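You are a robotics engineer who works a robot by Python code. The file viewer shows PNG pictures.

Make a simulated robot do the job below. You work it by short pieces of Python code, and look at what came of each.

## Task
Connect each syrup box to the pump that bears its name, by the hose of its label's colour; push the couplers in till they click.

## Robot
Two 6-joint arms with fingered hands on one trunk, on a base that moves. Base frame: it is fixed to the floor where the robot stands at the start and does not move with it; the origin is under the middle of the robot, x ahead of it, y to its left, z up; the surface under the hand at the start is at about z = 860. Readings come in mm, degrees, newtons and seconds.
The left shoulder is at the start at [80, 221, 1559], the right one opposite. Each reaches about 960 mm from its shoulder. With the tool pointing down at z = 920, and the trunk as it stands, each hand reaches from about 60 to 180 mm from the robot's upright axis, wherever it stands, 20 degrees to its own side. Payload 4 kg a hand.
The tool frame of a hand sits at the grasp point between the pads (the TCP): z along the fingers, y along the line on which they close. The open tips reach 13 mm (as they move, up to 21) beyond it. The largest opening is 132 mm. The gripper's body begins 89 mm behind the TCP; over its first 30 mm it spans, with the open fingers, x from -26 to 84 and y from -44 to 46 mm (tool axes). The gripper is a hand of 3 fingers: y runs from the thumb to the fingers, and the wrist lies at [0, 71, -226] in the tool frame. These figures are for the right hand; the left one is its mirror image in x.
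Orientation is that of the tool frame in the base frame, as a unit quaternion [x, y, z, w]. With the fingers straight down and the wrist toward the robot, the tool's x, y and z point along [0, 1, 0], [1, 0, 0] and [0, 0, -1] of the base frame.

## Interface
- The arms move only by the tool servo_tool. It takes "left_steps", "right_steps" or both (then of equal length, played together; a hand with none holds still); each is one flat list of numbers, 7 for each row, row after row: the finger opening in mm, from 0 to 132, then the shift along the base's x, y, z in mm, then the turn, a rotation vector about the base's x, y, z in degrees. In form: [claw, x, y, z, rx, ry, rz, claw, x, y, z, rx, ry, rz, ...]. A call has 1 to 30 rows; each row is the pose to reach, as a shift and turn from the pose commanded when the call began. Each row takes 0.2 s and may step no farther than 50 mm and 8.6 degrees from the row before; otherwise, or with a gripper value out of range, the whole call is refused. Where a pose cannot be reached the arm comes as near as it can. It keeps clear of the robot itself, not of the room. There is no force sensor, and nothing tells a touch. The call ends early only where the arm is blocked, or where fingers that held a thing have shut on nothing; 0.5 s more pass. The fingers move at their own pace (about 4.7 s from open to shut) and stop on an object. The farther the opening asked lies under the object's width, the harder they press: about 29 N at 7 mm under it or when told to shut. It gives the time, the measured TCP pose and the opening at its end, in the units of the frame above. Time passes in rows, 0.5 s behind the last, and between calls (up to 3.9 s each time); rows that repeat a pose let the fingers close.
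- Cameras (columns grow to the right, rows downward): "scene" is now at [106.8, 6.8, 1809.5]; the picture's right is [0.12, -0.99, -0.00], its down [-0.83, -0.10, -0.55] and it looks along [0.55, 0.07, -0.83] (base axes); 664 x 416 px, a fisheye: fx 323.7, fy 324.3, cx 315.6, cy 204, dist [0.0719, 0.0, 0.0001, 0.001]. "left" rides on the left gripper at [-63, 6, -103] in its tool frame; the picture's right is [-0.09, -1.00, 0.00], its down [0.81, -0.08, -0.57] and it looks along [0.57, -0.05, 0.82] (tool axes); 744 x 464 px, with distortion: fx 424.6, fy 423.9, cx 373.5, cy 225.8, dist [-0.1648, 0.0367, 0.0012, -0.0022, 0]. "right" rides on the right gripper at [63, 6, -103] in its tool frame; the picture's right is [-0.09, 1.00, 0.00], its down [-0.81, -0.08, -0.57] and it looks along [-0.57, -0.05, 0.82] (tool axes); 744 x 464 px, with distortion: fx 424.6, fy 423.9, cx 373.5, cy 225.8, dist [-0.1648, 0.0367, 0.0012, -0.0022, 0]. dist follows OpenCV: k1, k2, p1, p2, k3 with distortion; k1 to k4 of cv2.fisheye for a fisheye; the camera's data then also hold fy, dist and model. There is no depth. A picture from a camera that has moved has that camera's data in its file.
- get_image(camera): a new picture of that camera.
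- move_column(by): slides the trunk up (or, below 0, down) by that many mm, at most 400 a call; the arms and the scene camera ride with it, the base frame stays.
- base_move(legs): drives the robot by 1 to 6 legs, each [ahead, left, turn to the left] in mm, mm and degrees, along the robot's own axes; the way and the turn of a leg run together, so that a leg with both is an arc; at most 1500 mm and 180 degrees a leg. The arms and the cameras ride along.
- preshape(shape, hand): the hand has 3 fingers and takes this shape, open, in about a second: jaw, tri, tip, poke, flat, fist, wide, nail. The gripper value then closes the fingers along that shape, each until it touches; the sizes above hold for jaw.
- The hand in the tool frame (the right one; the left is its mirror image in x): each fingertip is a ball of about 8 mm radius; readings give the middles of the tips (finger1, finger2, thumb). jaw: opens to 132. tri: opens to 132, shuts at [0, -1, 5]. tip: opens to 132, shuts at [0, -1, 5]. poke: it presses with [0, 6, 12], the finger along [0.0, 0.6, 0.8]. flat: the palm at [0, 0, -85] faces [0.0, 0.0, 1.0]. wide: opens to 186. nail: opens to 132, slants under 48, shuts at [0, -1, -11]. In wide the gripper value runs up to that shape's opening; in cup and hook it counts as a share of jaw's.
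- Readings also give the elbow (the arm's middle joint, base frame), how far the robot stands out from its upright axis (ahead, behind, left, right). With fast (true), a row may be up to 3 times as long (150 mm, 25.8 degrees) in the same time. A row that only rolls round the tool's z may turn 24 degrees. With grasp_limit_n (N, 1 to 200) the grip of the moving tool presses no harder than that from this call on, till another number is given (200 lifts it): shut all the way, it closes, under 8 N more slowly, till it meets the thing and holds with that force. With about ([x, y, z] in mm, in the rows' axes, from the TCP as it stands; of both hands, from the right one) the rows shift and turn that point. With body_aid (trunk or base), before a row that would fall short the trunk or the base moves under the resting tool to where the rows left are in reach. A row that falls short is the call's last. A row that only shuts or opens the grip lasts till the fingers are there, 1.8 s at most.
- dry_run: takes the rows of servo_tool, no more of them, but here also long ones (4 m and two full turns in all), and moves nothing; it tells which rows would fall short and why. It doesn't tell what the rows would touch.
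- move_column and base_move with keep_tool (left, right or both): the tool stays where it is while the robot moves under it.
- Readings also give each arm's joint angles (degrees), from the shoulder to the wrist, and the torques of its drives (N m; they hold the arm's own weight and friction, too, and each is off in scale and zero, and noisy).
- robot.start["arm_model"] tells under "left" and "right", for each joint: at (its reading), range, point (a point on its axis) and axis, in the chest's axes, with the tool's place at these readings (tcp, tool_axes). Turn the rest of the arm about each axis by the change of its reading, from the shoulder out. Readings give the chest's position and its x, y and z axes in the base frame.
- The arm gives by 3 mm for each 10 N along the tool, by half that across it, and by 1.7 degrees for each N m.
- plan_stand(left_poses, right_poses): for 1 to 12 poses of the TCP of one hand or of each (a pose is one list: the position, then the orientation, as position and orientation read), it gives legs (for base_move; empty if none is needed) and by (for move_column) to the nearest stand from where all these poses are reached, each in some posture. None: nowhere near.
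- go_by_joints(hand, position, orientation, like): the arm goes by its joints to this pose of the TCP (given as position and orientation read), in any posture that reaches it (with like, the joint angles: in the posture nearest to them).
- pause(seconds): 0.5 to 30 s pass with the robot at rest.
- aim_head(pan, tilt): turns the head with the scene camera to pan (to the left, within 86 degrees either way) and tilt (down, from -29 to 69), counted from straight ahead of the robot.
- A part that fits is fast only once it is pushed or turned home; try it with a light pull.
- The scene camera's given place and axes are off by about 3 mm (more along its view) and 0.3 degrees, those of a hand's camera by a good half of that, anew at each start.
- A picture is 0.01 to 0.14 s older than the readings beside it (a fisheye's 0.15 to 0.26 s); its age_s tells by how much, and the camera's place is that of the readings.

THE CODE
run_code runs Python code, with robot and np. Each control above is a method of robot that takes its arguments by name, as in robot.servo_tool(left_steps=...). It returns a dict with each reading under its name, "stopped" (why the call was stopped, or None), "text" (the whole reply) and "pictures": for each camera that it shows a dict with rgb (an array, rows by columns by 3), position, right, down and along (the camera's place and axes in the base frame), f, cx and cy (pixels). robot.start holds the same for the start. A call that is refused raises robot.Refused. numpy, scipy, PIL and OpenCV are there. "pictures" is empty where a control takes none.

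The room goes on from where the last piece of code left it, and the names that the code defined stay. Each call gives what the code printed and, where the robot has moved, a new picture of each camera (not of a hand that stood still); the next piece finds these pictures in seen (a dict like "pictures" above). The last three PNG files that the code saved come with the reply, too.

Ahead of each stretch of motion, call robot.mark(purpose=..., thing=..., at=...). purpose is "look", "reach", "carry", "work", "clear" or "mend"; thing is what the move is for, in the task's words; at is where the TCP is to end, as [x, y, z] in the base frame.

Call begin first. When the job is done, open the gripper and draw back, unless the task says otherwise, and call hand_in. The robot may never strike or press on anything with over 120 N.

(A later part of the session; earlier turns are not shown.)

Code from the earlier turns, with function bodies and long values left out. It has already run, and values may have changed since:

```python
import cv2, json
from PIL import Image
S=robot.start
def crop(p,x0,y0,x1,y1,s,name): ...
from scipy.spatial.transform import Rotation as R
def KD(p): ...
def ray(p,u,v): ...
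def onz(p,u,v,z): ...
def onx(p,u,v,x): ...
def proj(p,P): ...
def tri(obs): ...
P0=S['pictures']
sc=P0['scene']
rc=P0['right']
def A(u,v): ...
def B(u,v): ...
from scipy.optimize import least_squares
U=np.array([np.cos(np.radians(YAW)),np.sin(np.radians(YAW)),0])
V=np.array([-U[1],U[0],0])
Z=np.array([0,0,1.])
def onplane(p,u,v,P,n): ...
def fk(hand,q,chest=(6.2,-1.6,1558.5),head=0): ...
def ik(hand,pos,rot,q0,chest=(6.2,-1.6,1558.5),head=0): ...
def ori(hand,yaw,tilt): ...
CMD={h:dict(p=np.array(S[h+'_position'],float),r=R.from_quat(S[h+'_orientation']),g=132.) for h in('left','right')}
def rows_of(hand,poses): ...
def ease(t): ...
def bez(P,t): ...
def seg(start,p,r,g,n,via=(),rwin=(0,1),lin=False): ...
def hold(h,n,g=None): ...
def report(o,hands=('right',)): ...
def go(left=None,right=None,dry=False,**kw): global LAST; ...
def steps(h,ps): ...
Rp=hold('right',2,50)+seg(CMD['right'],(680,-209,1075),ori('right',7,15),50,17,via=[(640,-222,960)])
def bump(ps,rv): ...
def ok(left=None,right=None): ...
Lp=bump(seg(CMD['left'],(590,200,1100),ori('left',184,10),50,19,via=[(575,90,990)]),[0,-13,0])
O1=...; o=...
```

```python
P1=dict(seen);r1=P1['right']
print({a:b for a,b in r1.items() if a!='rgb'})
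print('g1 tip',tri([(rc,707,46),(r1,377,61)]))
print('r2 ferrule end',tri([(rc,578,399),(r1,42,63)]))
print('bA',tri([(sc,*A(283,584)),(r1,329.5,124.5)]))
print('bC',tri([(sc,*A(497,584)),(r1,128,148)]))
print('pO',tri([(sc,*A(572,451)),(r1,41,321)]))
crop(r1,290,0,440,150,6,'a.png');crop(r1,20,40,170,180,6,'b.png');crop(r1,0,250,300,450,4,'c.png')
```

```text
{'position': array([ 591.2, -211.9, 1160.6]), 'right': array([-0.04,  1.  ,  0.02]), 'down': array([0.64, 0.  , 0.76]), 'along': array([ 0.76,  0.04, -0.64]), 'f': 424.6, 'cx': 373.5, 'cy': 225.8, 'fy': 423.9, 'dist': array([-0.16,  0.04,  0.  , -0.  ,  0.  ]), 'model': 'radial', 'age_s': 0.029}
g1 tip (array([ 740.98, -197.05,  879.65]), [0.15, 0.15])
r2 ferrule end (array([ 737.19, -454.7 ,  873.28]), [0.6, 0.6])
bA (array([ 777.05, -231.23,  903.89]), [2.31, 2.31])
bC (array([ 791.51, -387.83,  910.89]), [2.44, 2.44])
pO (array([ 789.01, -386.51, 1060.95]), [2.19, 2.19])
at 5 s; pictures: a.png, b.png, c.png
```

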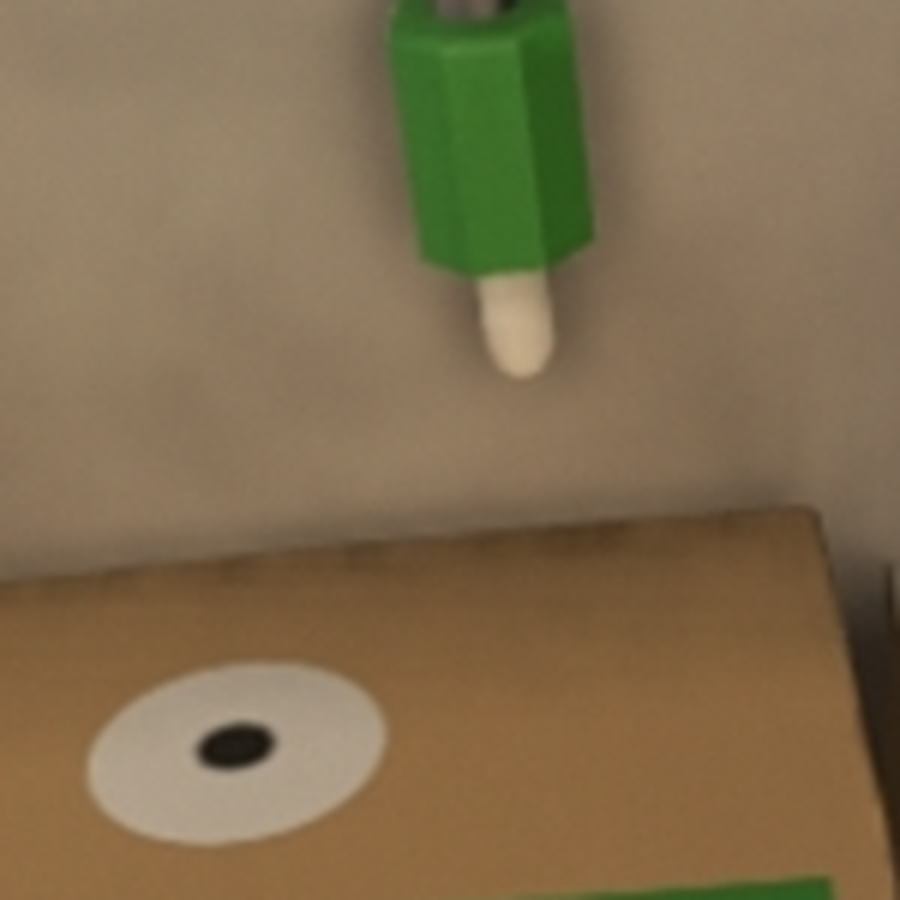

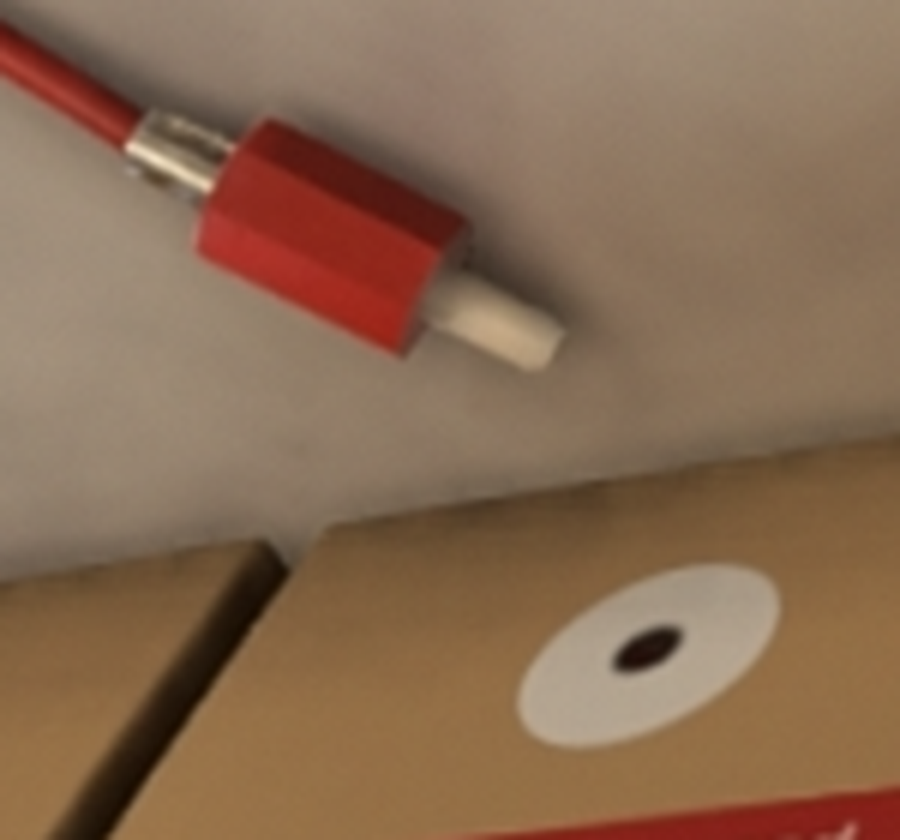

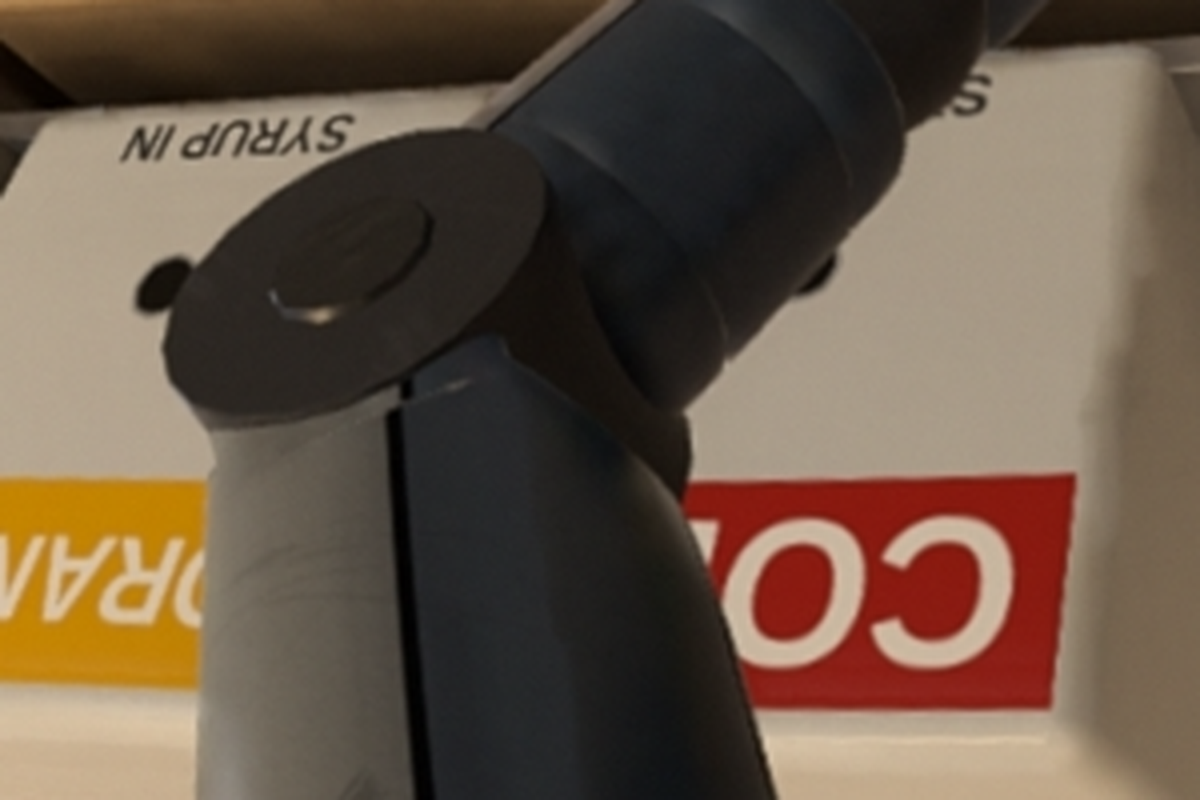

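```python
robot.mark(purpose='reach',thing='green hose coupler',at=[680,-209,935])
o=robot.move_column(by=-140);LAST=o;O2=o
for h in CMD: CMD[h]['p']=CMD[h]['p']+[0,0,-140]
report(o,('left','right'));print(o['text'])
```

```text
t 7.5 stopped None chest [6.3, -0.1, 1418.9] base [-1.9, -0.0, 0.0]
left pos [586.7, 201.0, 963.0] err uvz [-3.16  1.38  3.  ] rot err [-0.03  0.1  -0.32] grip 49.0
   tips [[-11.5, 31.1, 4.4], [12.3, 31.3, 5.2], [-0.1, -35.0, 4.2]] 
   q [5.6, 27.5, 0.0, 83.0, 44.3, -114.0, 109.2] tau [0.62, 15.98, 2.09, 6.41, 0.23, -0.11, 0.32]
right pos [679.1, -207.6, 939.1] err uvz [-0.73  1.5   4.1 ] rot err [-0.01  0.04  0.05] grip 50.5
   tips [[12.3, 32.9, 5.2], [-12.1, 33.1, 4.2], [-0.6, -34.0, 4.1]] 
   q [-8.1, 25.4, 0.0, 81.3, -40.2, -91.9, -90.3] tau [1.19, 15.43, -0.02, 7.79, -0.27, 0.27, 0.27]
clock: 7.5
left_position: [586.7, 201.0, 963.0]
left_orientation: [-0.032, 0.996, -0.003, -0.088]
left_grip_width: 49.0
left_shape: jaw
left_fingertips: [[-11.5, 31.1, 4.4], [12.3, 31.3, 5.2], [-0.1, -35.0, 4.2]]
left_joint angles: [5.6, 27.5, 0.0, 83.0, 44.3, -114.0, 109.2]
left_joint torques: [0.62, 15.98, 2.09, 6.41, 0.23, -0.11, 0.32]
left_elbow: [287.2, 242.1, 1102.9]
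right_position: [679.1, -207.6, 939.1]
right_orientation: [-0.061, 0.99, 0.008, 0.13]
right_grip_width: 50.5
right_shape: jaw
right_fingertips: [[12.3, 32.9, 5.2], [-12.1, 33.1, 4.2], [-0.6, -34.0, 4.1]]
right_joint angles: [-8.1, 25.4, 0.0, 81.3, -40.2, -91.9, -90.3]
right_joint torques: [1.19, 15.43, -0.02, 7.79, -0.27, 0.27, 0.27]
right_elbow: [275.0, -193.0, 1094.4]
trunk travel left (down, up): [-671.0, 169.0]
robot x, y, heading: [-1.9, -0.0, 0.0]
stands out: [697.0, 290.0, 335.0, 302.0]
chest position: [6.3, -0.1, 1418.9]
chest axes: [[1.0, 0.0, -0.0034], [0.0, 1.0, -0.0003], [0.0034, 0.0003, 1.0]]
head pan, tilt: [6.8, 56.1]
at 8 s; pictures: scene, right, left
```

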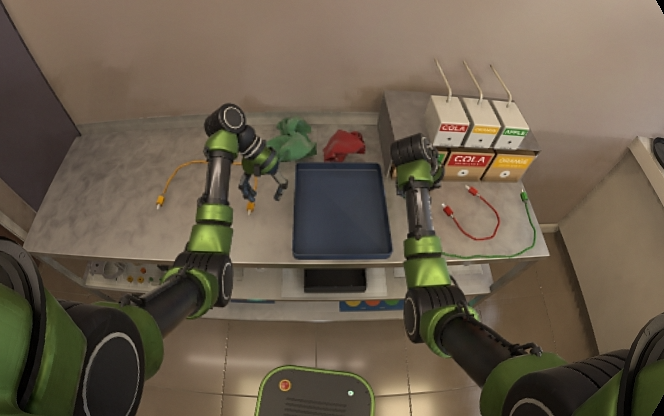

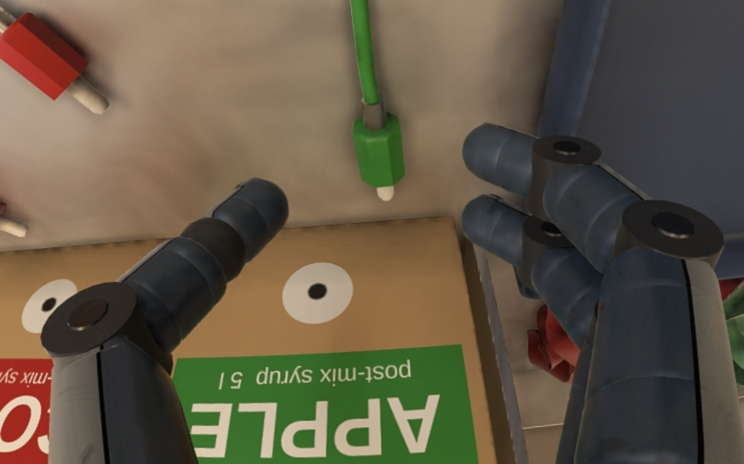

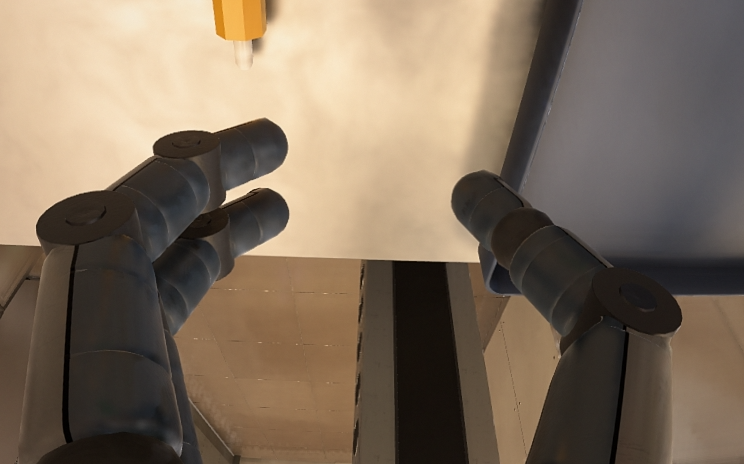

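```python
P2=dict(seen);r2=P2['right']
def camoff(o,p,h):
    r=R.from_quat(o[h+'_orientation']);Rc=np.stack([p['right'],p['down'],p['along']],1)
    return r.inv().apply(p['position']-np.array(o[h+'_position'])),(r.inv()*R.from_matrix(Rc)).as_rotvec(degrees=True)
for o,P in((S,P0),(O1,P1),(O2,P2)):
    for h in('right','left'):
        print(h,P[h]['position'],camoff(o,P[h],h),'fk',fk(h,o[h+'_joint angles'],np.array(o['chest position']))[0],o[h+'_position'])
    print(P['scene']['position'],o['chest position'])
x=robot.get_image(camera='right');print(x['text'][:600]);print(x['pictures']['right']['position'])
crop(r2,320,85,440,215,8,'a.png');crop(r2,270,250,370,335,8,'b.png');crop(r2,0,0,130,130,7,'c.png')
```

```text
right [ 607. -159. 1045.] (array([  63.  ,    6.91, -102.92]), array([-26.52, -28.99,  92.12])) fk [ 597.07 -221.01  944.38] [599.8, -222.0, 942.1]
left [ 567.  -154.7 1087.9] (array([ -64.1 ,    5.51, -102.72]), array([-26.75,  29.08, -91.99])) fk [558.93 -90.97 988.32] [561.2, -90.6, 985.2]
[ 106.8    6.8 1809.5] [6.2, -1.6, 1558.5]
right [ 591.2 -211.9 1160.6] (array([  63.47,    6.27, -104.12]), array([-26.49, -28.93,  91.98])) fk [ 674.57 -206.07 1078.7 ] [679.5, -207.3, 1076.4]
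left [ 666.4  212.  1192.6] (array([ -62.91,    5.34, -103.19]), array([-26.33,  28.98, -92.19])) fk [ 583.24  202.79 1104.52] [586.7, 201.5, 1102.2]
[ 106.1    8.9 1809.5] [5.2, 0.8, 1558.6]
right [ 592.4 -213.9 1021.4] (array([  62.63,    4.39, -101.92]), array([-26.56, -28.96,  91.95])) fk [ 675.89 -206.92  940.48] [679.1, -207.6, 939.1]
left [ 667.1  211.6 1054. ] (array([ -63.7 ,    5.38, -103.78]), array([-26.41,  29.11, -92.13])) fk [584.75 201.73 965.82] [586.7, 201.0, 963.0]
[ 106.2    8.8 1669.5] [6.3, -0.1, 1418.9]
taken
[ 592.4 -213.9 1021.4]
at 8 s; pictures: a.png, b.png, c.png
```

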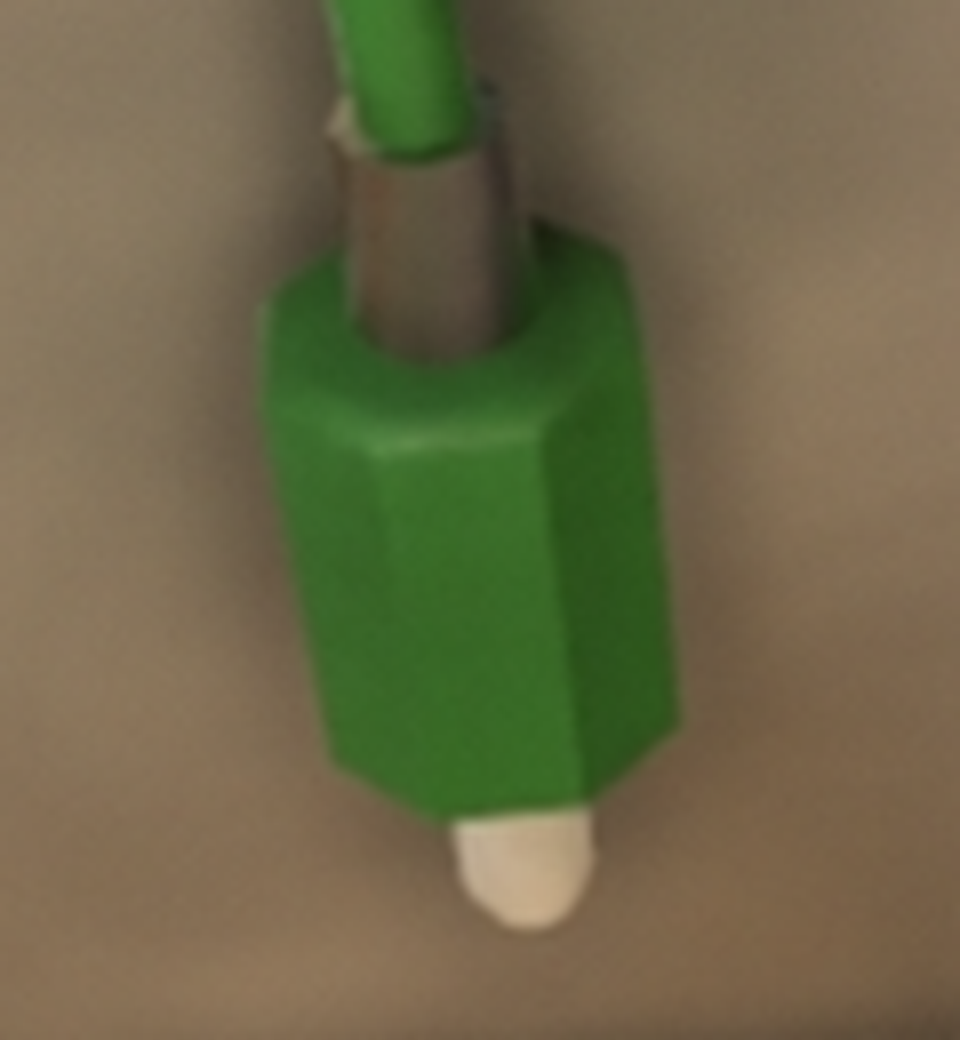

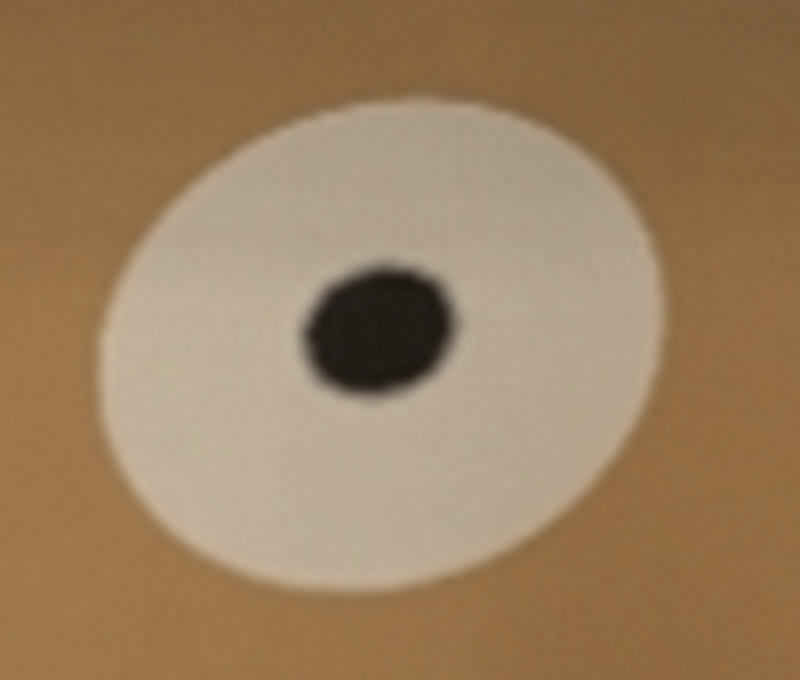

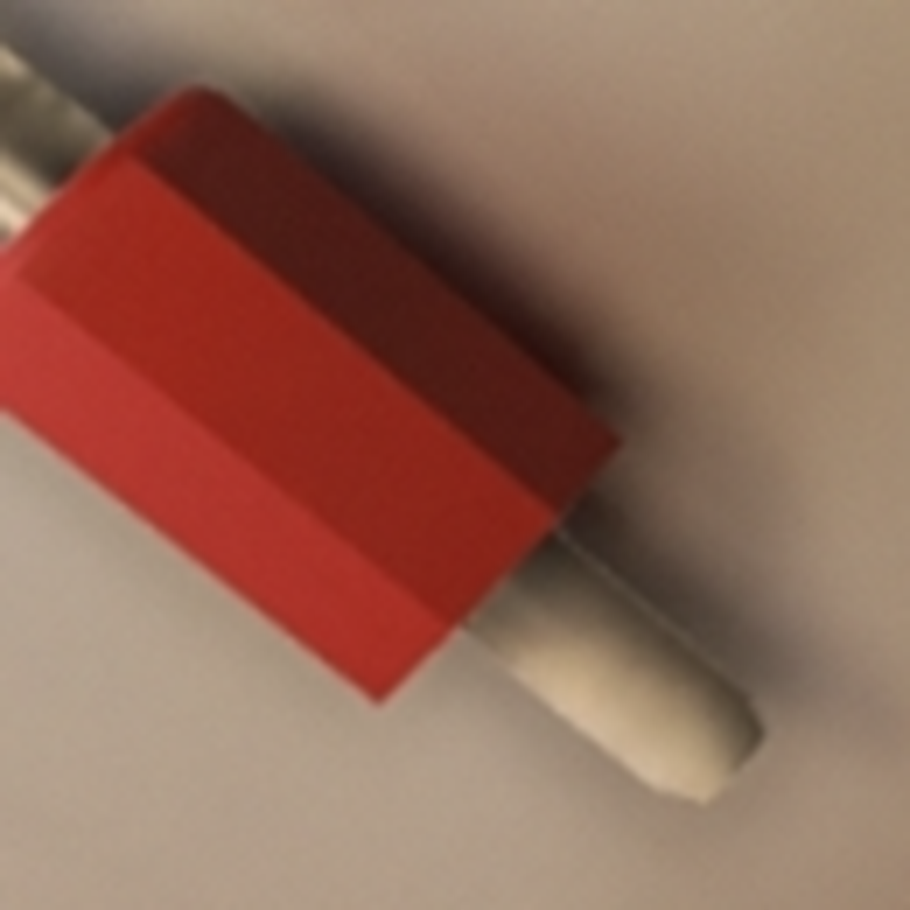

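```python
NOM={'right':np.array([63,6,-103.]),'left':np.array([-63.3,5.7,-103.1])}
def avgcam(o,p,h):
    q=dict(p);r=R.from_quat(o[h+'_orientation'])
    q['position']=0.5*(np.array(p['position'])+np.array(o[h+'_position'])+r.apply(NOM[h]));q['rot']=r;q['tcp']=q['position']-r.apply(NOM[h]);q['hand']=h
    return q
c0=avgcam(S,rc,'right');c1=avgcam(O1,r1,'right');c2=avgcam(O2,r2,'right')
def C(x0,y0,s): return lambda u,v:(x0+(u+.5)/s-.5,y0+(v+.5)/s-.5)
# coupler frame: origin front face centre, x to the tip, y left, z up. vertex k at angle 22.5+45k from +y toward +z
def vert(k,x,W): a=np.radians(22.5+45*k);r=W/2/np.cos(np.radians(22.5));return np.array([x,r*np.cos(a),r*np.sin(a)])
def crot(yaw,pitch=0,roll=0): return R.from_euler('ZYX',[yaw,-pitch,roll],degrees=True)
a=C(320,85,8);b=C(290,0,6);c=C(560,0,6)
obs=[(c2,'f',2,a(435,822)),(c2,'f',1,a(583,803)),(c2,'f',3,a(332,760)),(c2,'f',0,a(681,727)),(c2,'r',2,a(374,455)),(c2,'r',1,a(541,437)),(c2,'r',3,a(262,395)),(c2,'r',0,a(645,350)),
(c1,'f',2,b(474,278)),(c1,'f',1,b(549,266)),(c1,'f',3,b(420,260)),(c1,'f',0,b(595,236)),(c1,'r',2,b(443,55)),(c1,'r',1,b(520,43)),
(c0,'f',0,c(693,178)),(c0,'f',1,c(736,288)),(c0,'f',2,c(728,412)),(c0,'f',3,c(675,467)),(c0,'f',7,c(625,160)),(c0,'r',1,c(378,352)),(c0,'r',2,c(378,472)),(c0,'r',3,c(330,530))]
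def shifted(p,d): q=dict(p);q['position']=p['position']+p['rot'].apply(d);return q
def f(x,cal):
    res=[]
    for p,e,k,uv in obs:
        X=x[:3]+crot(x[3]).apply(vert(k,0 if e=='f' else -x[5],x[4]));res+=list(proj(shifted(p,x[6:9]*cal),X)[0]-uv)
    return np.r_[res,x[6:9]*0.5]
for cal in(0,1):
    s=least_squares(f,[730,-201,871,10,22,30,0,0,0],args=(cal,));print(s.x,np.abs(s.fun).max(),s.fun.std())
def blob(p,u,v,rad,dark=True):
    im=p['rgb'].astype(float);x0,y0=max(0,int(u-rad)),max(0,int(v-rad));w=im[y0:int(v+rad)+1,x0:int(u+rad)+1]
    g=w.mean(2) if dark else -w[:,:,2]
    k=8;g=cv2.resize(g,None,fx=k,fy=k,interpolation=cv2.INTER_CUBIC)
    lo=np.percentile(g,3);bg=np.median(np.r_[g[0],g[-1],g[:,0],g[:,-1]])
    if not dark: lo=np.percentile(g,20)
    m=(g<(lo+bg)/2).astype(np.uint8)
    cs,_=cv2.findContours(m,cv2.RETR_EXTERNAL,cv2.CHAIN_APPROX_NONE);cc=max(cs,key=cv2.contourArea)[:,0,:].astype(float)
    pts=(cc+.5)/k-.5+[x0,y0];e=cv2.fitEllipse(pts.astype(np.float32))
    return np.array(e[0]),pts
h1,k1=blob(c1,329.5,124.5,10);h2,k2=blob(c2,317.5,291,15)
X,e=tri([(c1,*h1),(c2,*h2)]);print('bA',X,e,X@U,X@V);bA=X
def circ(p,pts,P,n=U):
    Q=np.array([onplane(p,u,v,P,n) for u,v in pts[::4]]);vv=np.cross(Z,n);xy=np.stack([(Q-P)@vv,(Q-P)@Z],1);e=cv2.fitEllipse(xy.astype(np.float32));return np.round(e[0],2),np.round(e[1],2),round(e[2])
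print(circ(c1,k1,X),circ(c2,k2,X))
print(circ(c1,blob(c1,329.5,124.5,28,False)[1],X),circ(c2,blob(c2,317.5,292,40,False)[1],X))
h1,k1=blob(c1,128,148,9);
X,e=tri([(c1,*h1),(c2,49.5,304.5)]);print('bC',X,e,X@U,X@V);bC=X
print('box corner',tri([(c1,426,85),(c2,453,216)]))
print('pO',onplane(c1,41.5,320.8,bA,U))
```

```text
[ 725.55 -200.29  875.81    9.01   20.01   26.13    0.      0.      0.  ] 1.3693301097879953 0.5747843740461704
[ 725.3  -200.19  876.36    8.98   19.94   26.08   -0.09    0.18   -0.01] 1.4730228356000339 0.5542127503006721
bA [ 774.21 -231.63  911.01] [0.36, 0.36] 741.3406102933732 -321.6740220849167
(array([0.36, 0.06]), array([8.78, 9.08]), 72) (array([-0.37, -0.1 ]), array([9.1 , 9.24]), 76)
(array([0.33, 0.82]), array([35.24, 35.75]), 74) (array([-0.45,  0.18]), array([35.3, 35.6]), 71)
bC [ 794.38 -388.26  910.98] [0.14, 0.14] 742.8169939668642 -479.58161315765886
box corner (array([ 767.92, -157.72,  866.17]), [0.54, 0.54])
pO [ 792.67 -386.45 1060.14]
at 8 s; pictures: none, as the robot has not moved
```

```python
def overlay(p,x0,y0,x1,y1,s,lines,name,pts=()):
    im=np.array(Image.fromarray(p['rgb'][y0:y1,x0:x1]).resize(((x1-x0)*s,(y1-y0)*s),Image.LANCZOS))
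    for L,col in lines:
        uv=(proj(p,L)-[x0,y0]+.5)*s-.5
        cv2.polylines(im,[np.round(uv*16).astype(np.int32)],False,col,1,cv2.LINE_AA,4)
    for X,col in pts:
        uv=(proj(p,X)[0]-[x0,y0]+.5)*s-.5;cv2.drawMarker(im,tuple(int(round(t)) for t in uv),col,cv2.MARKER_CROSS,12,1)
    Image.fromarray(im).save(name)
def sphere(p,X,r):
    d=X-p['position'];D=np.linalg.norm(d);d/=D;a=np.cross(d,p['down']);a/=np.linalg.norm(a);b=np.cross(d,a)
    t=np.linspace(0,2*np.pi,60);rr=r*np.sqrt(1-r*r/D/D)
    return X-d*r*r/D+rr*(np.outer(np.cos(t),a)+np.outer(np.sin(t),b))
l2=avgcam(O2,P2['left'],'left')
for p,tips,nm,bx in((c2,[[12,33,5],[-12,33,5],[0,-34,4]],'a.png',(200,100,560,280)),(l2,[[-12,31.5,5],[12,31.5,5],[0,-34.7,4]],'b.png',(190,100,550,280))):
    overlay(p,*bx,4,[(sphere(p,p['tcp']+p['rot'].apply(t),8),(255,255,0)) for t in tips],nm)
print('shelf corner',tri([(c1,483,252),(P2['scene'],392,148)]))
s2=P2['scene'];crop(s2,380,80,560,270,6,'c.png')
```

```text
shelf corner (array([ 769.63, -137.08, 1013.67]), [12.13, 12.13])
at 8 s; pictures: a.png, b.png, c.png
```

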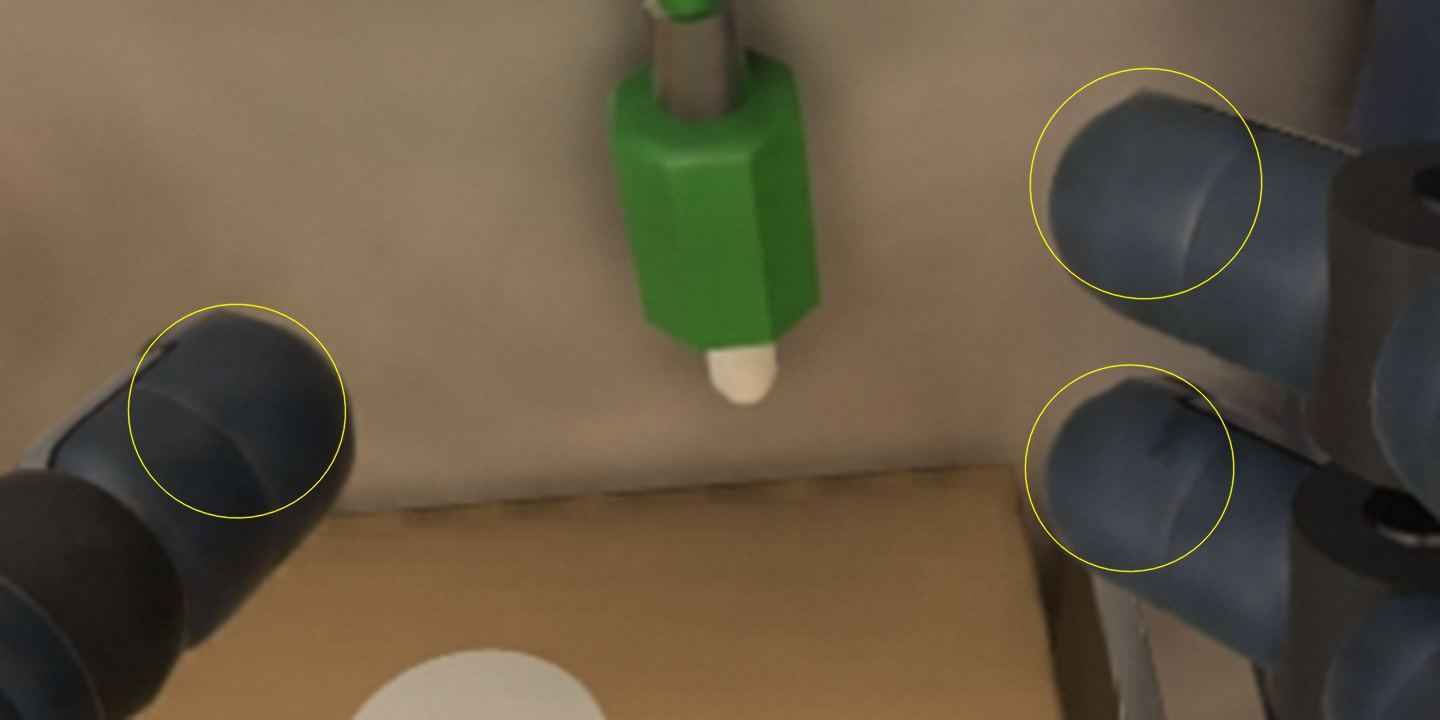

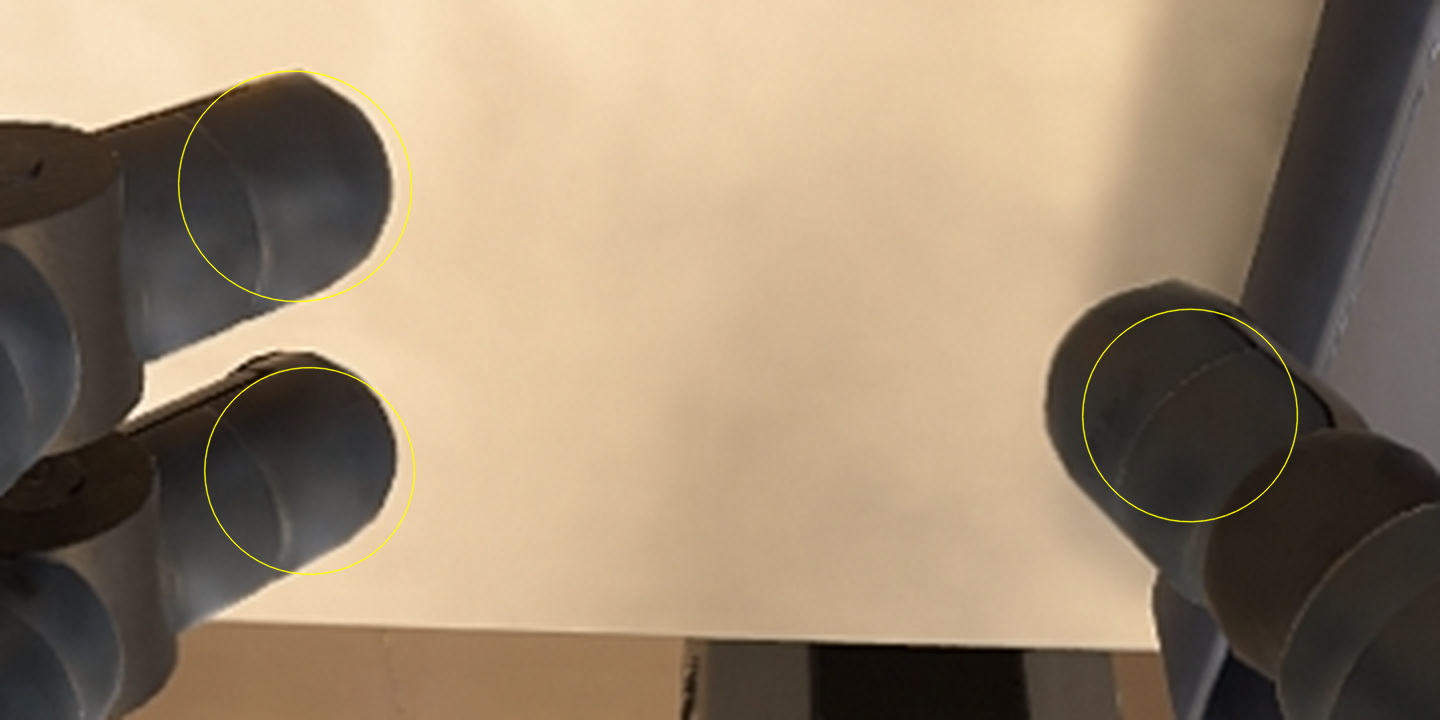

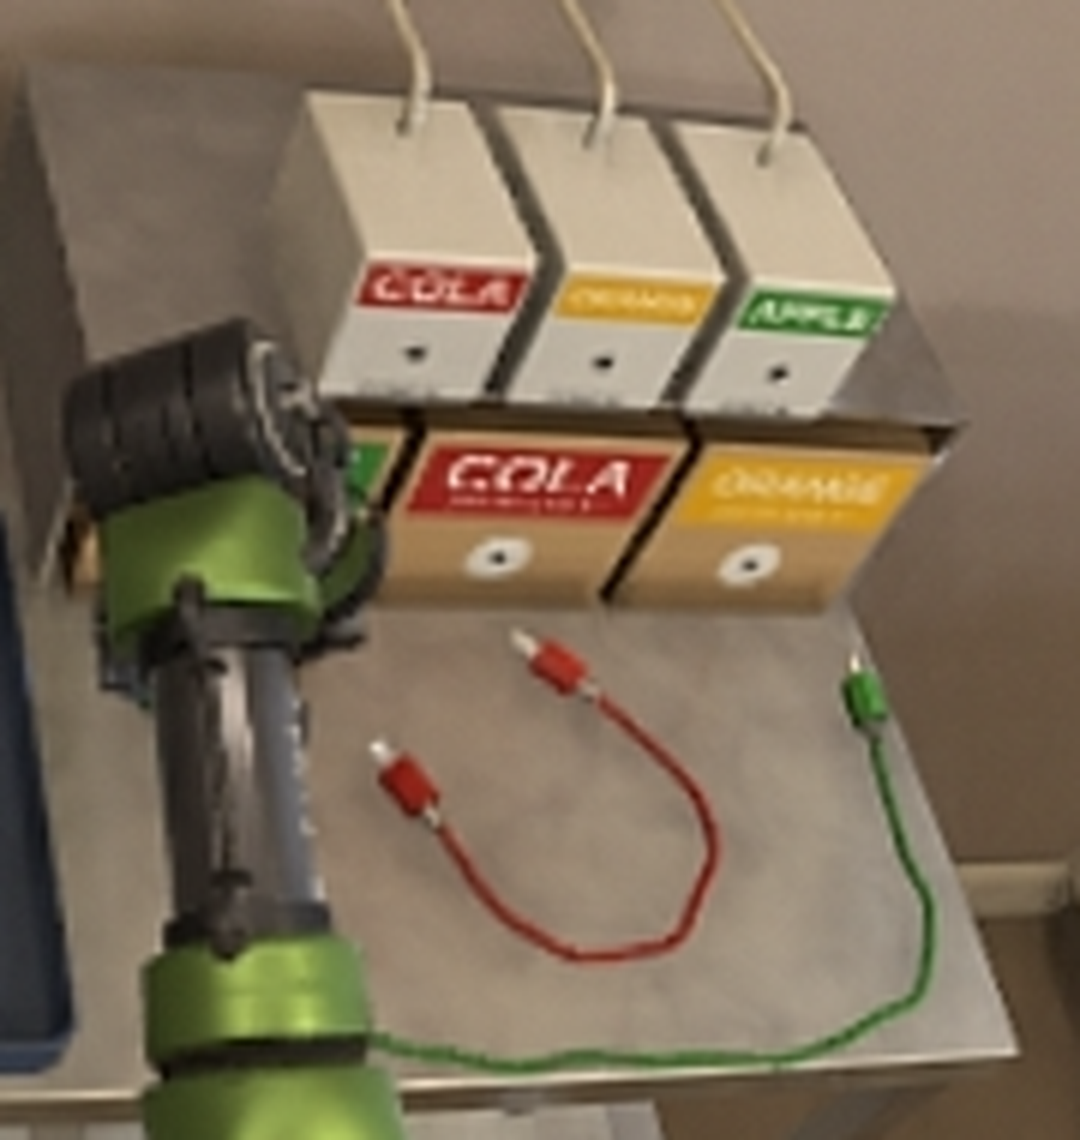

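```python
CAL={'right':np.array([1.0,-1.06,0.63]),'left':np.array([0.66,-1.78,-0.57])}
def cam(o,p,h):
    q=avgcam(o,p,h);q['position']=q['position']+q['rot'].apply(CAL[h]);return q
c0=cam(S,rc,'right');c1=cam(O1,r1,'right');c2=cam(O2,r2,'right')
d=c2['rot'].apply(CAL['right']);print(d)
g1=np.array([725.55,-200.29,875.81])+d;bA=bA+d;bC=bC+d
print(c1['tcp']-[680,-209,1075],c2['tcp']-[680,-209,935],c0['tcp']-S['right_position'])
BIAS={'right':0.5*(c1['tcp']-[680,-209,1075]+c2['tcp']-[680,-209,935])}
def grasp_pose(h,X0,yaw,psi=5,tilt=12,sf=-10.,hz=1.5):
    sg=1 if h=='right' else -1
    r=ori(h,yaw+sg*psi,tilt);Rc=crot(yaw);M=Rc.inv()*r
    ff=M.apply([-12*sg,17.5,5]);th=M.apply([0,-18.5,4])
    t=np.array([sf-ff[0],-(ff[1]+th[1])/2,hz-th[2]])
    print('in coupler frame: front',t+ff,'thumb',t+th,'rear',t+M.apply([12*sg,17.5,5]))
    return X0+Rc.apply(t),r
gp,gr=grasp_pose('right',g1,9.0);print(gp)
Rp=seg(CMD['right'],gp-BIAS['right'],gr,38,8,via=[gp+[-4,0,40]])
if ok(None,Rp):
    robot.mark(purpose='reach',thing='green hose coupler',at=gp.tolist())
    O3=go(None,Rp)
```

```text
[-0.67 -1.15 -0.87]
[-0.88  1.79  1.88] [-0.48  0.64  3.63] [ 0.45  0.   -0.04]
in coupler frame: front [-10.    18.45   3.02] thumb [-18.76 -18.45   1.5 ] rear [-33.39  16.41  -1.97]
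[ 703.96 -204.85  880.36]
R (np.float64(10.768378520603754), np.float64(1.2419055928168574))
t 9.6 stopped None chest [6.1, -0.2, 1418.8] base [-1.9, -0.0, 0.0]
right pos [703.1, -205.4, 879.2] err uvz [-1.45  0.84  1.6 ] rot err [0.23 0.23 0.01] grip 38.4
   tips [[12.2, 26.9, 4.7], [-11.2, 27.7, 4.7], [0.1, -27.2, 4.4]] 
   q [-7.3, 29.6, 0.0, 65.3, -38.7, -80.4, -90.6] tau [0.84, 16.76, 0.07, 7.83, -0.3, 0.21, 0.26]
at 10 s; pictures: scene, right
```

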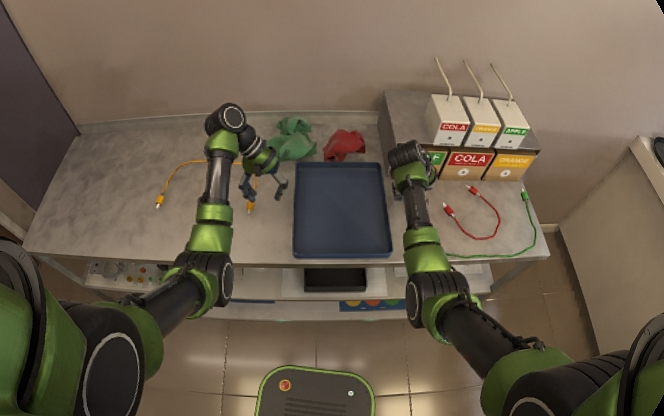

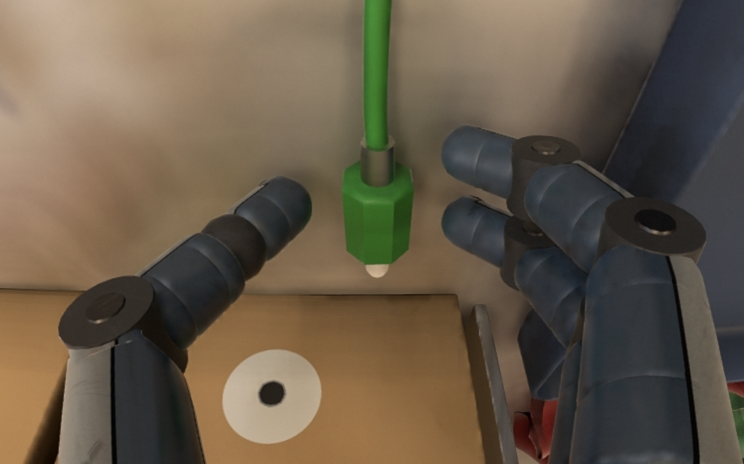

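```python
from scipy.ndimage import map_coordinates, gaussian_filter
P3=dict(seen);c3=cam(O3,P3['right'],'right')
DIM=dict(W=20.,L=26.,LB=28.,WB=16.,nl=16.,nr=4.,tl=3.,tr=2.8,fr=4.7,fl=12.)
def ring(x,r,n=40): t=np.linspace(0,2*np.pi,n+1);return np.stack([np.full(n+1,x),r*np.cos(t),r*np.sin(t)],1)
def wire(X,Rc,D=None):
    D=D or DIM;L=[]
    for x in(0,-D['L']): L.append(np.array([vert(k,x,D['W']) for k in range(9)]))
    for k in range(8): L.append(np.array([vert(k,0,D['W']),vert(k,-D['L'],D['W'])]))
    out=[(X+Rc.apply(l),(255,255,0)) for l in L]
    for x,r in((D['nl'],D['tr']),(D['nl']-D['tl'],D['nr']),(-D['LB'],D['fr']),(-D['LB']-D['fl'],D['fr'])): out.append((X+Rc.apply(ring(x,r)),(0,255,255)))
    return out
def edges(p,X,Rc,D):
    cl=Rc.inv().apply(p['position']-X);E=[]
    def vis(k): a=np.radians(45*k);return cl[1]*np.cos(a)+cl[2]*np.sin(a)>D['W']/2
    for k in range(8):
        if vis(k) or vis(k+1): E.append(((k,0),(k,1),1. if vis(k)!=vis(k+1) else .5))
        if vis(k+1):
            E.append(((k,0),(k+1,0),1.));E.append(((k,1),(k+1,1),.3))
    return E
def fitc(views,X,ang,free=(1,1,1),D=None,rng=(5,3,2,2),dims=(),prior=None,verbose=True,extra=None):
    D=dict(D or DIM);x=np.r_[X,ang,[D[k] for k in dims]].astype(float);x0=x.copy()
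    ims=[gaussian_filter(p['rgb'].astype(float),(.6,.6,0)) for p in views]
    def un(x): d=dict(D);d.update(zip(dims,x[6:]));return x[:3],crot(*x[3:6]),d
    def pt(e,t,d): return np.outer(1-t,vert(e[0][0],-d['L']*e[0][1],d['W']))+np.outer(t,vert(e[1][0],-d['L']*e[1][1],d['W']))
    for rg in rng:
        Xc,Rc,d=un(x);M=[]
        for p,im in zip(views,ims):
            for e in edges(p,Xc,Rc,d):
                ab=proj(p,Xc+Rc.apply(pt(e,np.array([0.,1]),d)));ln=np.linalg.norm(ab[1]-ab[0])
                if ln<5: continue
                t=np.linspace(.15,.85,max(3,int(ln/3)));uv=proj(p,Xc+Rc.apply(pt(e,t,d)));n=(ab[1]-ab[0])[::-1]*[1,-1]/ln
                s=np.arange(-rg-.5,rg+.51,.1);G=uv[:,None,:]+s[None,:,None]*n
                I=np.stack([map_coordinates(im[:,:,c],[G[...,1],G[...,0]],order=1,mode='nearest') for c in range(3)],-1)
                g=np.linalg.norm(I[:,10:]-I[:,:-10],axis=-1);ss=s[5:-5];mx=g.max(1);j=g.argmax(1)
                w=np.clip(g-.6*mx[:,None],0,None)*(abs(ss[None]-ss[j][:,None])<1.5);off=(w*ss).sum(1)/(w.sum(1)+1e-9)
                good=(mx>3)&(j>0)&(j<len(ss)-1)&(uv[:,0]>2)&(uv[:,1]>2)&(uv[:,0]<741)&(uv[:,1]<461)
                if good.any(): M.append((p,e,t[good],(uv+off[:,None]*n)[good],n,e[2]*np.clip(mx[good]/12,0,1)))
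        def f(x):
            Xc,Rc,d=un(x);r=[w*((proj(p,Xc+Rc.apply(pt(e,t,d)))-q)@n) for p,e,t,q,n,w in M]
            r.append((x[3:6]-x0[3:6])*np.where(np.array(free)>0,.02,30))
            if prior: r.append(np.atleast_1d(prior(x)))
            return np.concatenate(r)
        s_=least_squares(f,x,loss='soft_l1',f_scale=.3);x=s_.x
    if verbose: print('fit',x,'rms',round(float(s_.fun.std()),2),'n',len(s_.fun),'sd',.3*np.sqrt(np.diag(np.linalg.pinv(s_.jac.T@s_.jac))))
    return x
x=fitc([c0,c1,c2],g1,[9,0,0],dims=('W','L'))
x3=fitc([c3],g1,[9,0,0],free=(1,0,0))
x3f=fitc([c3],g1,[9,0,0])
print(c3['tcp'],gp)
overlay(c3,320,120,440,290,6,wire(x3[:3],crot(*x3[3:6])),'a.png')
xx=fitc([c0],g1,[9,0,0],free=(1,0,0));overlay(c0,560,0,744,120,6,wire(xx[:3],crot(*xx[3:6])),'b.png')
X=onz(c2,*C(0,0,7)(510,570),885)-[0,0,10]
xr1=fitc([c2,c0],X,[32,0,0],free=(1,0,0));xx=fitc([c2],xr1[:3],xr1[3:],free=(1,0,0));overlay(c2,0,0,130,130,7,wire(xx[:3],crot(*xx[3:6])),'c.png')
for t in O3['right_fingertips']: print(crot(x3[3]).inv().apply(c3['tcp']+c3['rot'].apply(t)-x3[:3]))
```

```text
fit [ 729.6  -201.08  867.96    9.42    1.88   -0.03   20.95   26.61] rms 0.56 n 288 sd [0.11 0.07 0.22 0.25 0.71 0.21 0.05 0.28]
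fit [ 723.89 -202.14  874.52    8.8     0.     -0.  ] rms 0.11 n 115 sd [0.16 0.04 0.13 0.13 0.01 0.01]
fit [ 723.94 -202.15  874.56    8.83    0.53   -0.3 ] rms 0.09 n 118 sd [0.16 0.04 0.12 0.13 0.24 0.31]
[ 702.94 -205.38  879.24] [ 703.96 -204.85  880.36]
fit [ 724.09 -199.26  875.44    8.86    0.     -0.  ] rms 0.1 n 134 sd [0.23 0.08 0.31 0.18 0.01 0.01]
fit [ 674.45 -327.91  868.     33.02    0.     -0.  ] rms 0.38 n 99 sd [0.19 0.28 0.34 0.29 0.01 0.01]
fit [ 682.41 -338.84  854.62   33.06    0.     -0.  ] rms 0.38 n 60 sd [0.3  0.41 0.5  0.34 0.01 0.01]
[-34.57  25.84  -2.25]
[-11.84  28.69   2.56]
[-17.93 -26.99   0.26]
at 10 s; pictures: a.png, b.png, c.png
```

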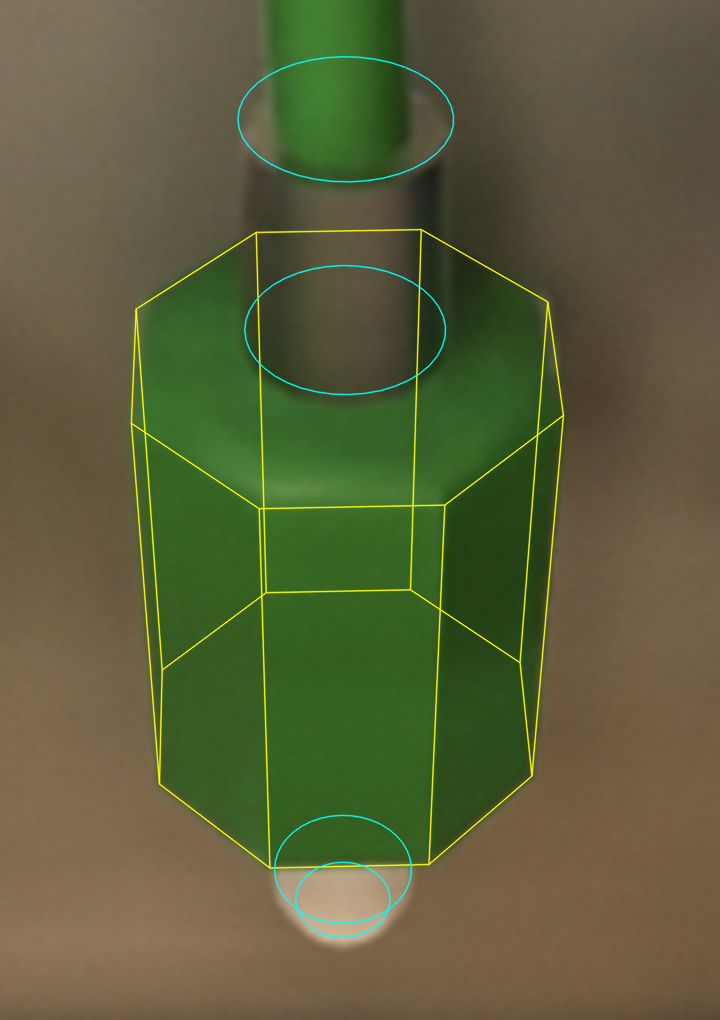

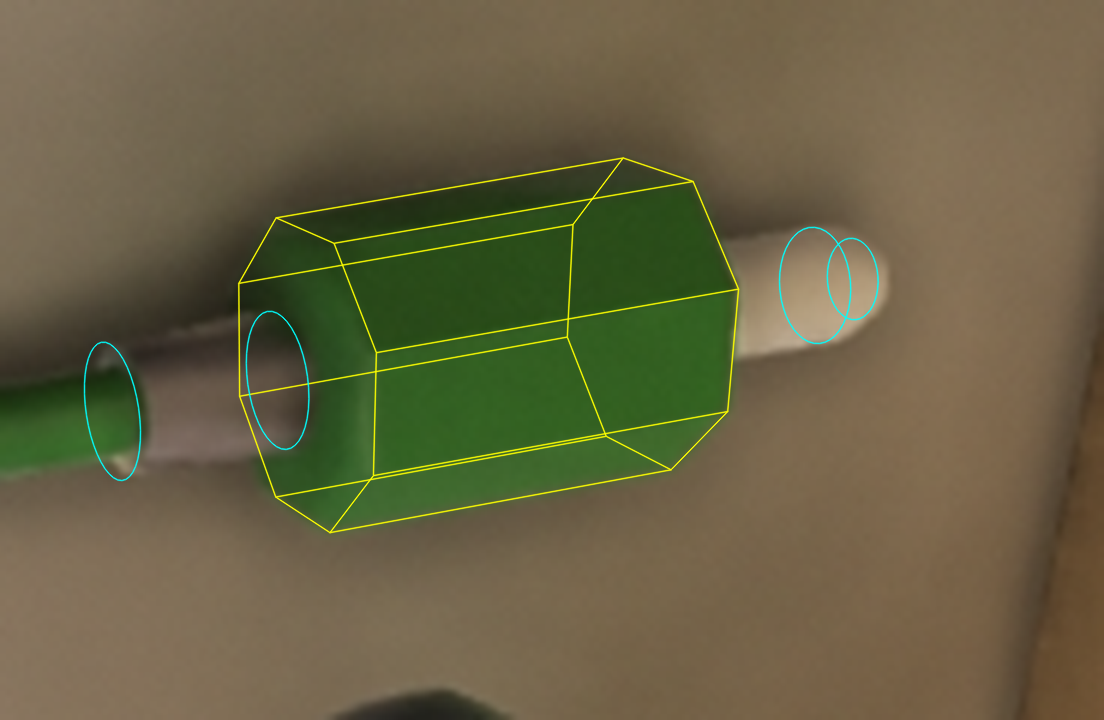

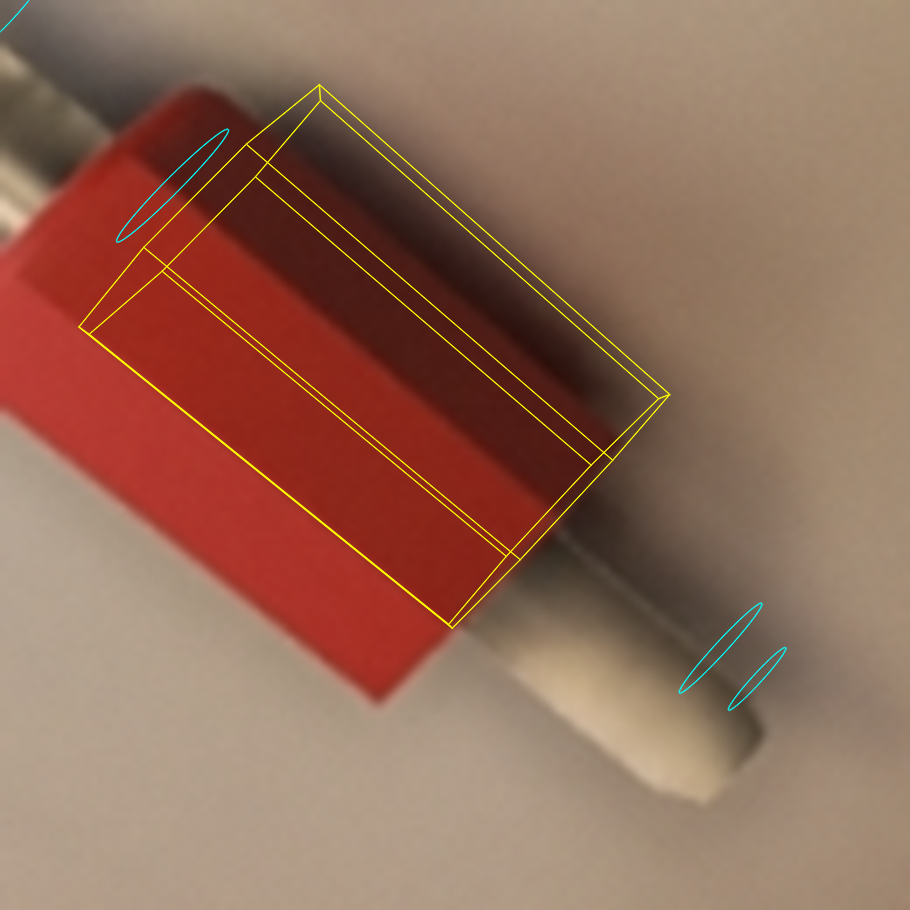

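```python
DIM.update(nl=17.,LB=27.7,fr=4.5)
O4=go(None,hold('right',1,0))
```

```text
t 11.5 stopped None chest [3.9, 0.8, 1417.9] base [-1.9, -0.0, 0.0]
right pos [703.6, -204.7, 880.8] err uvz [-0.87  1.48  3.2 ] rot err [ 0.38  0.13 -0.21] grip 15.2
   tips [[12.1, 11.6, 5.5], [-11.2, 14.4, 5.2], [0.4, -12.9, 1.6]] 
   q [-7.4, 29.6, 0.0, 65.4, -38.7, -80.4, -90.5] tau [1.44, 15.25, -0.04, 6.84, -0.17, -0.16, 0.04]
at 12 s; pictures: scene, right
```

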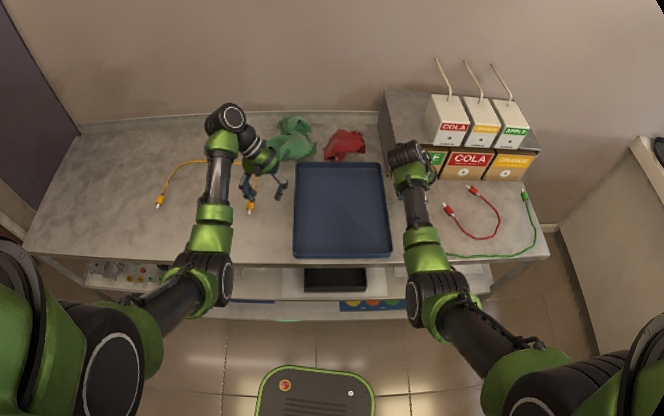

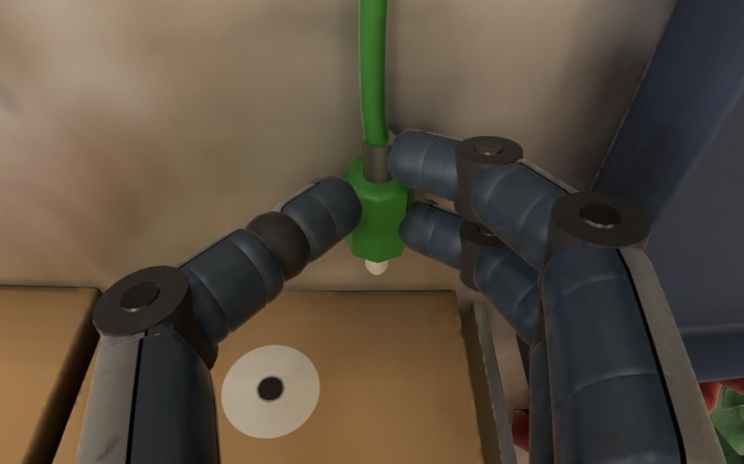

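```python
P4=dict(seen);c4=cam(O4,P4['right'],'right')
crop(c4,310,115,450,285,6,'a.png')
```

```text
at 12 s; pictures: a.png
```

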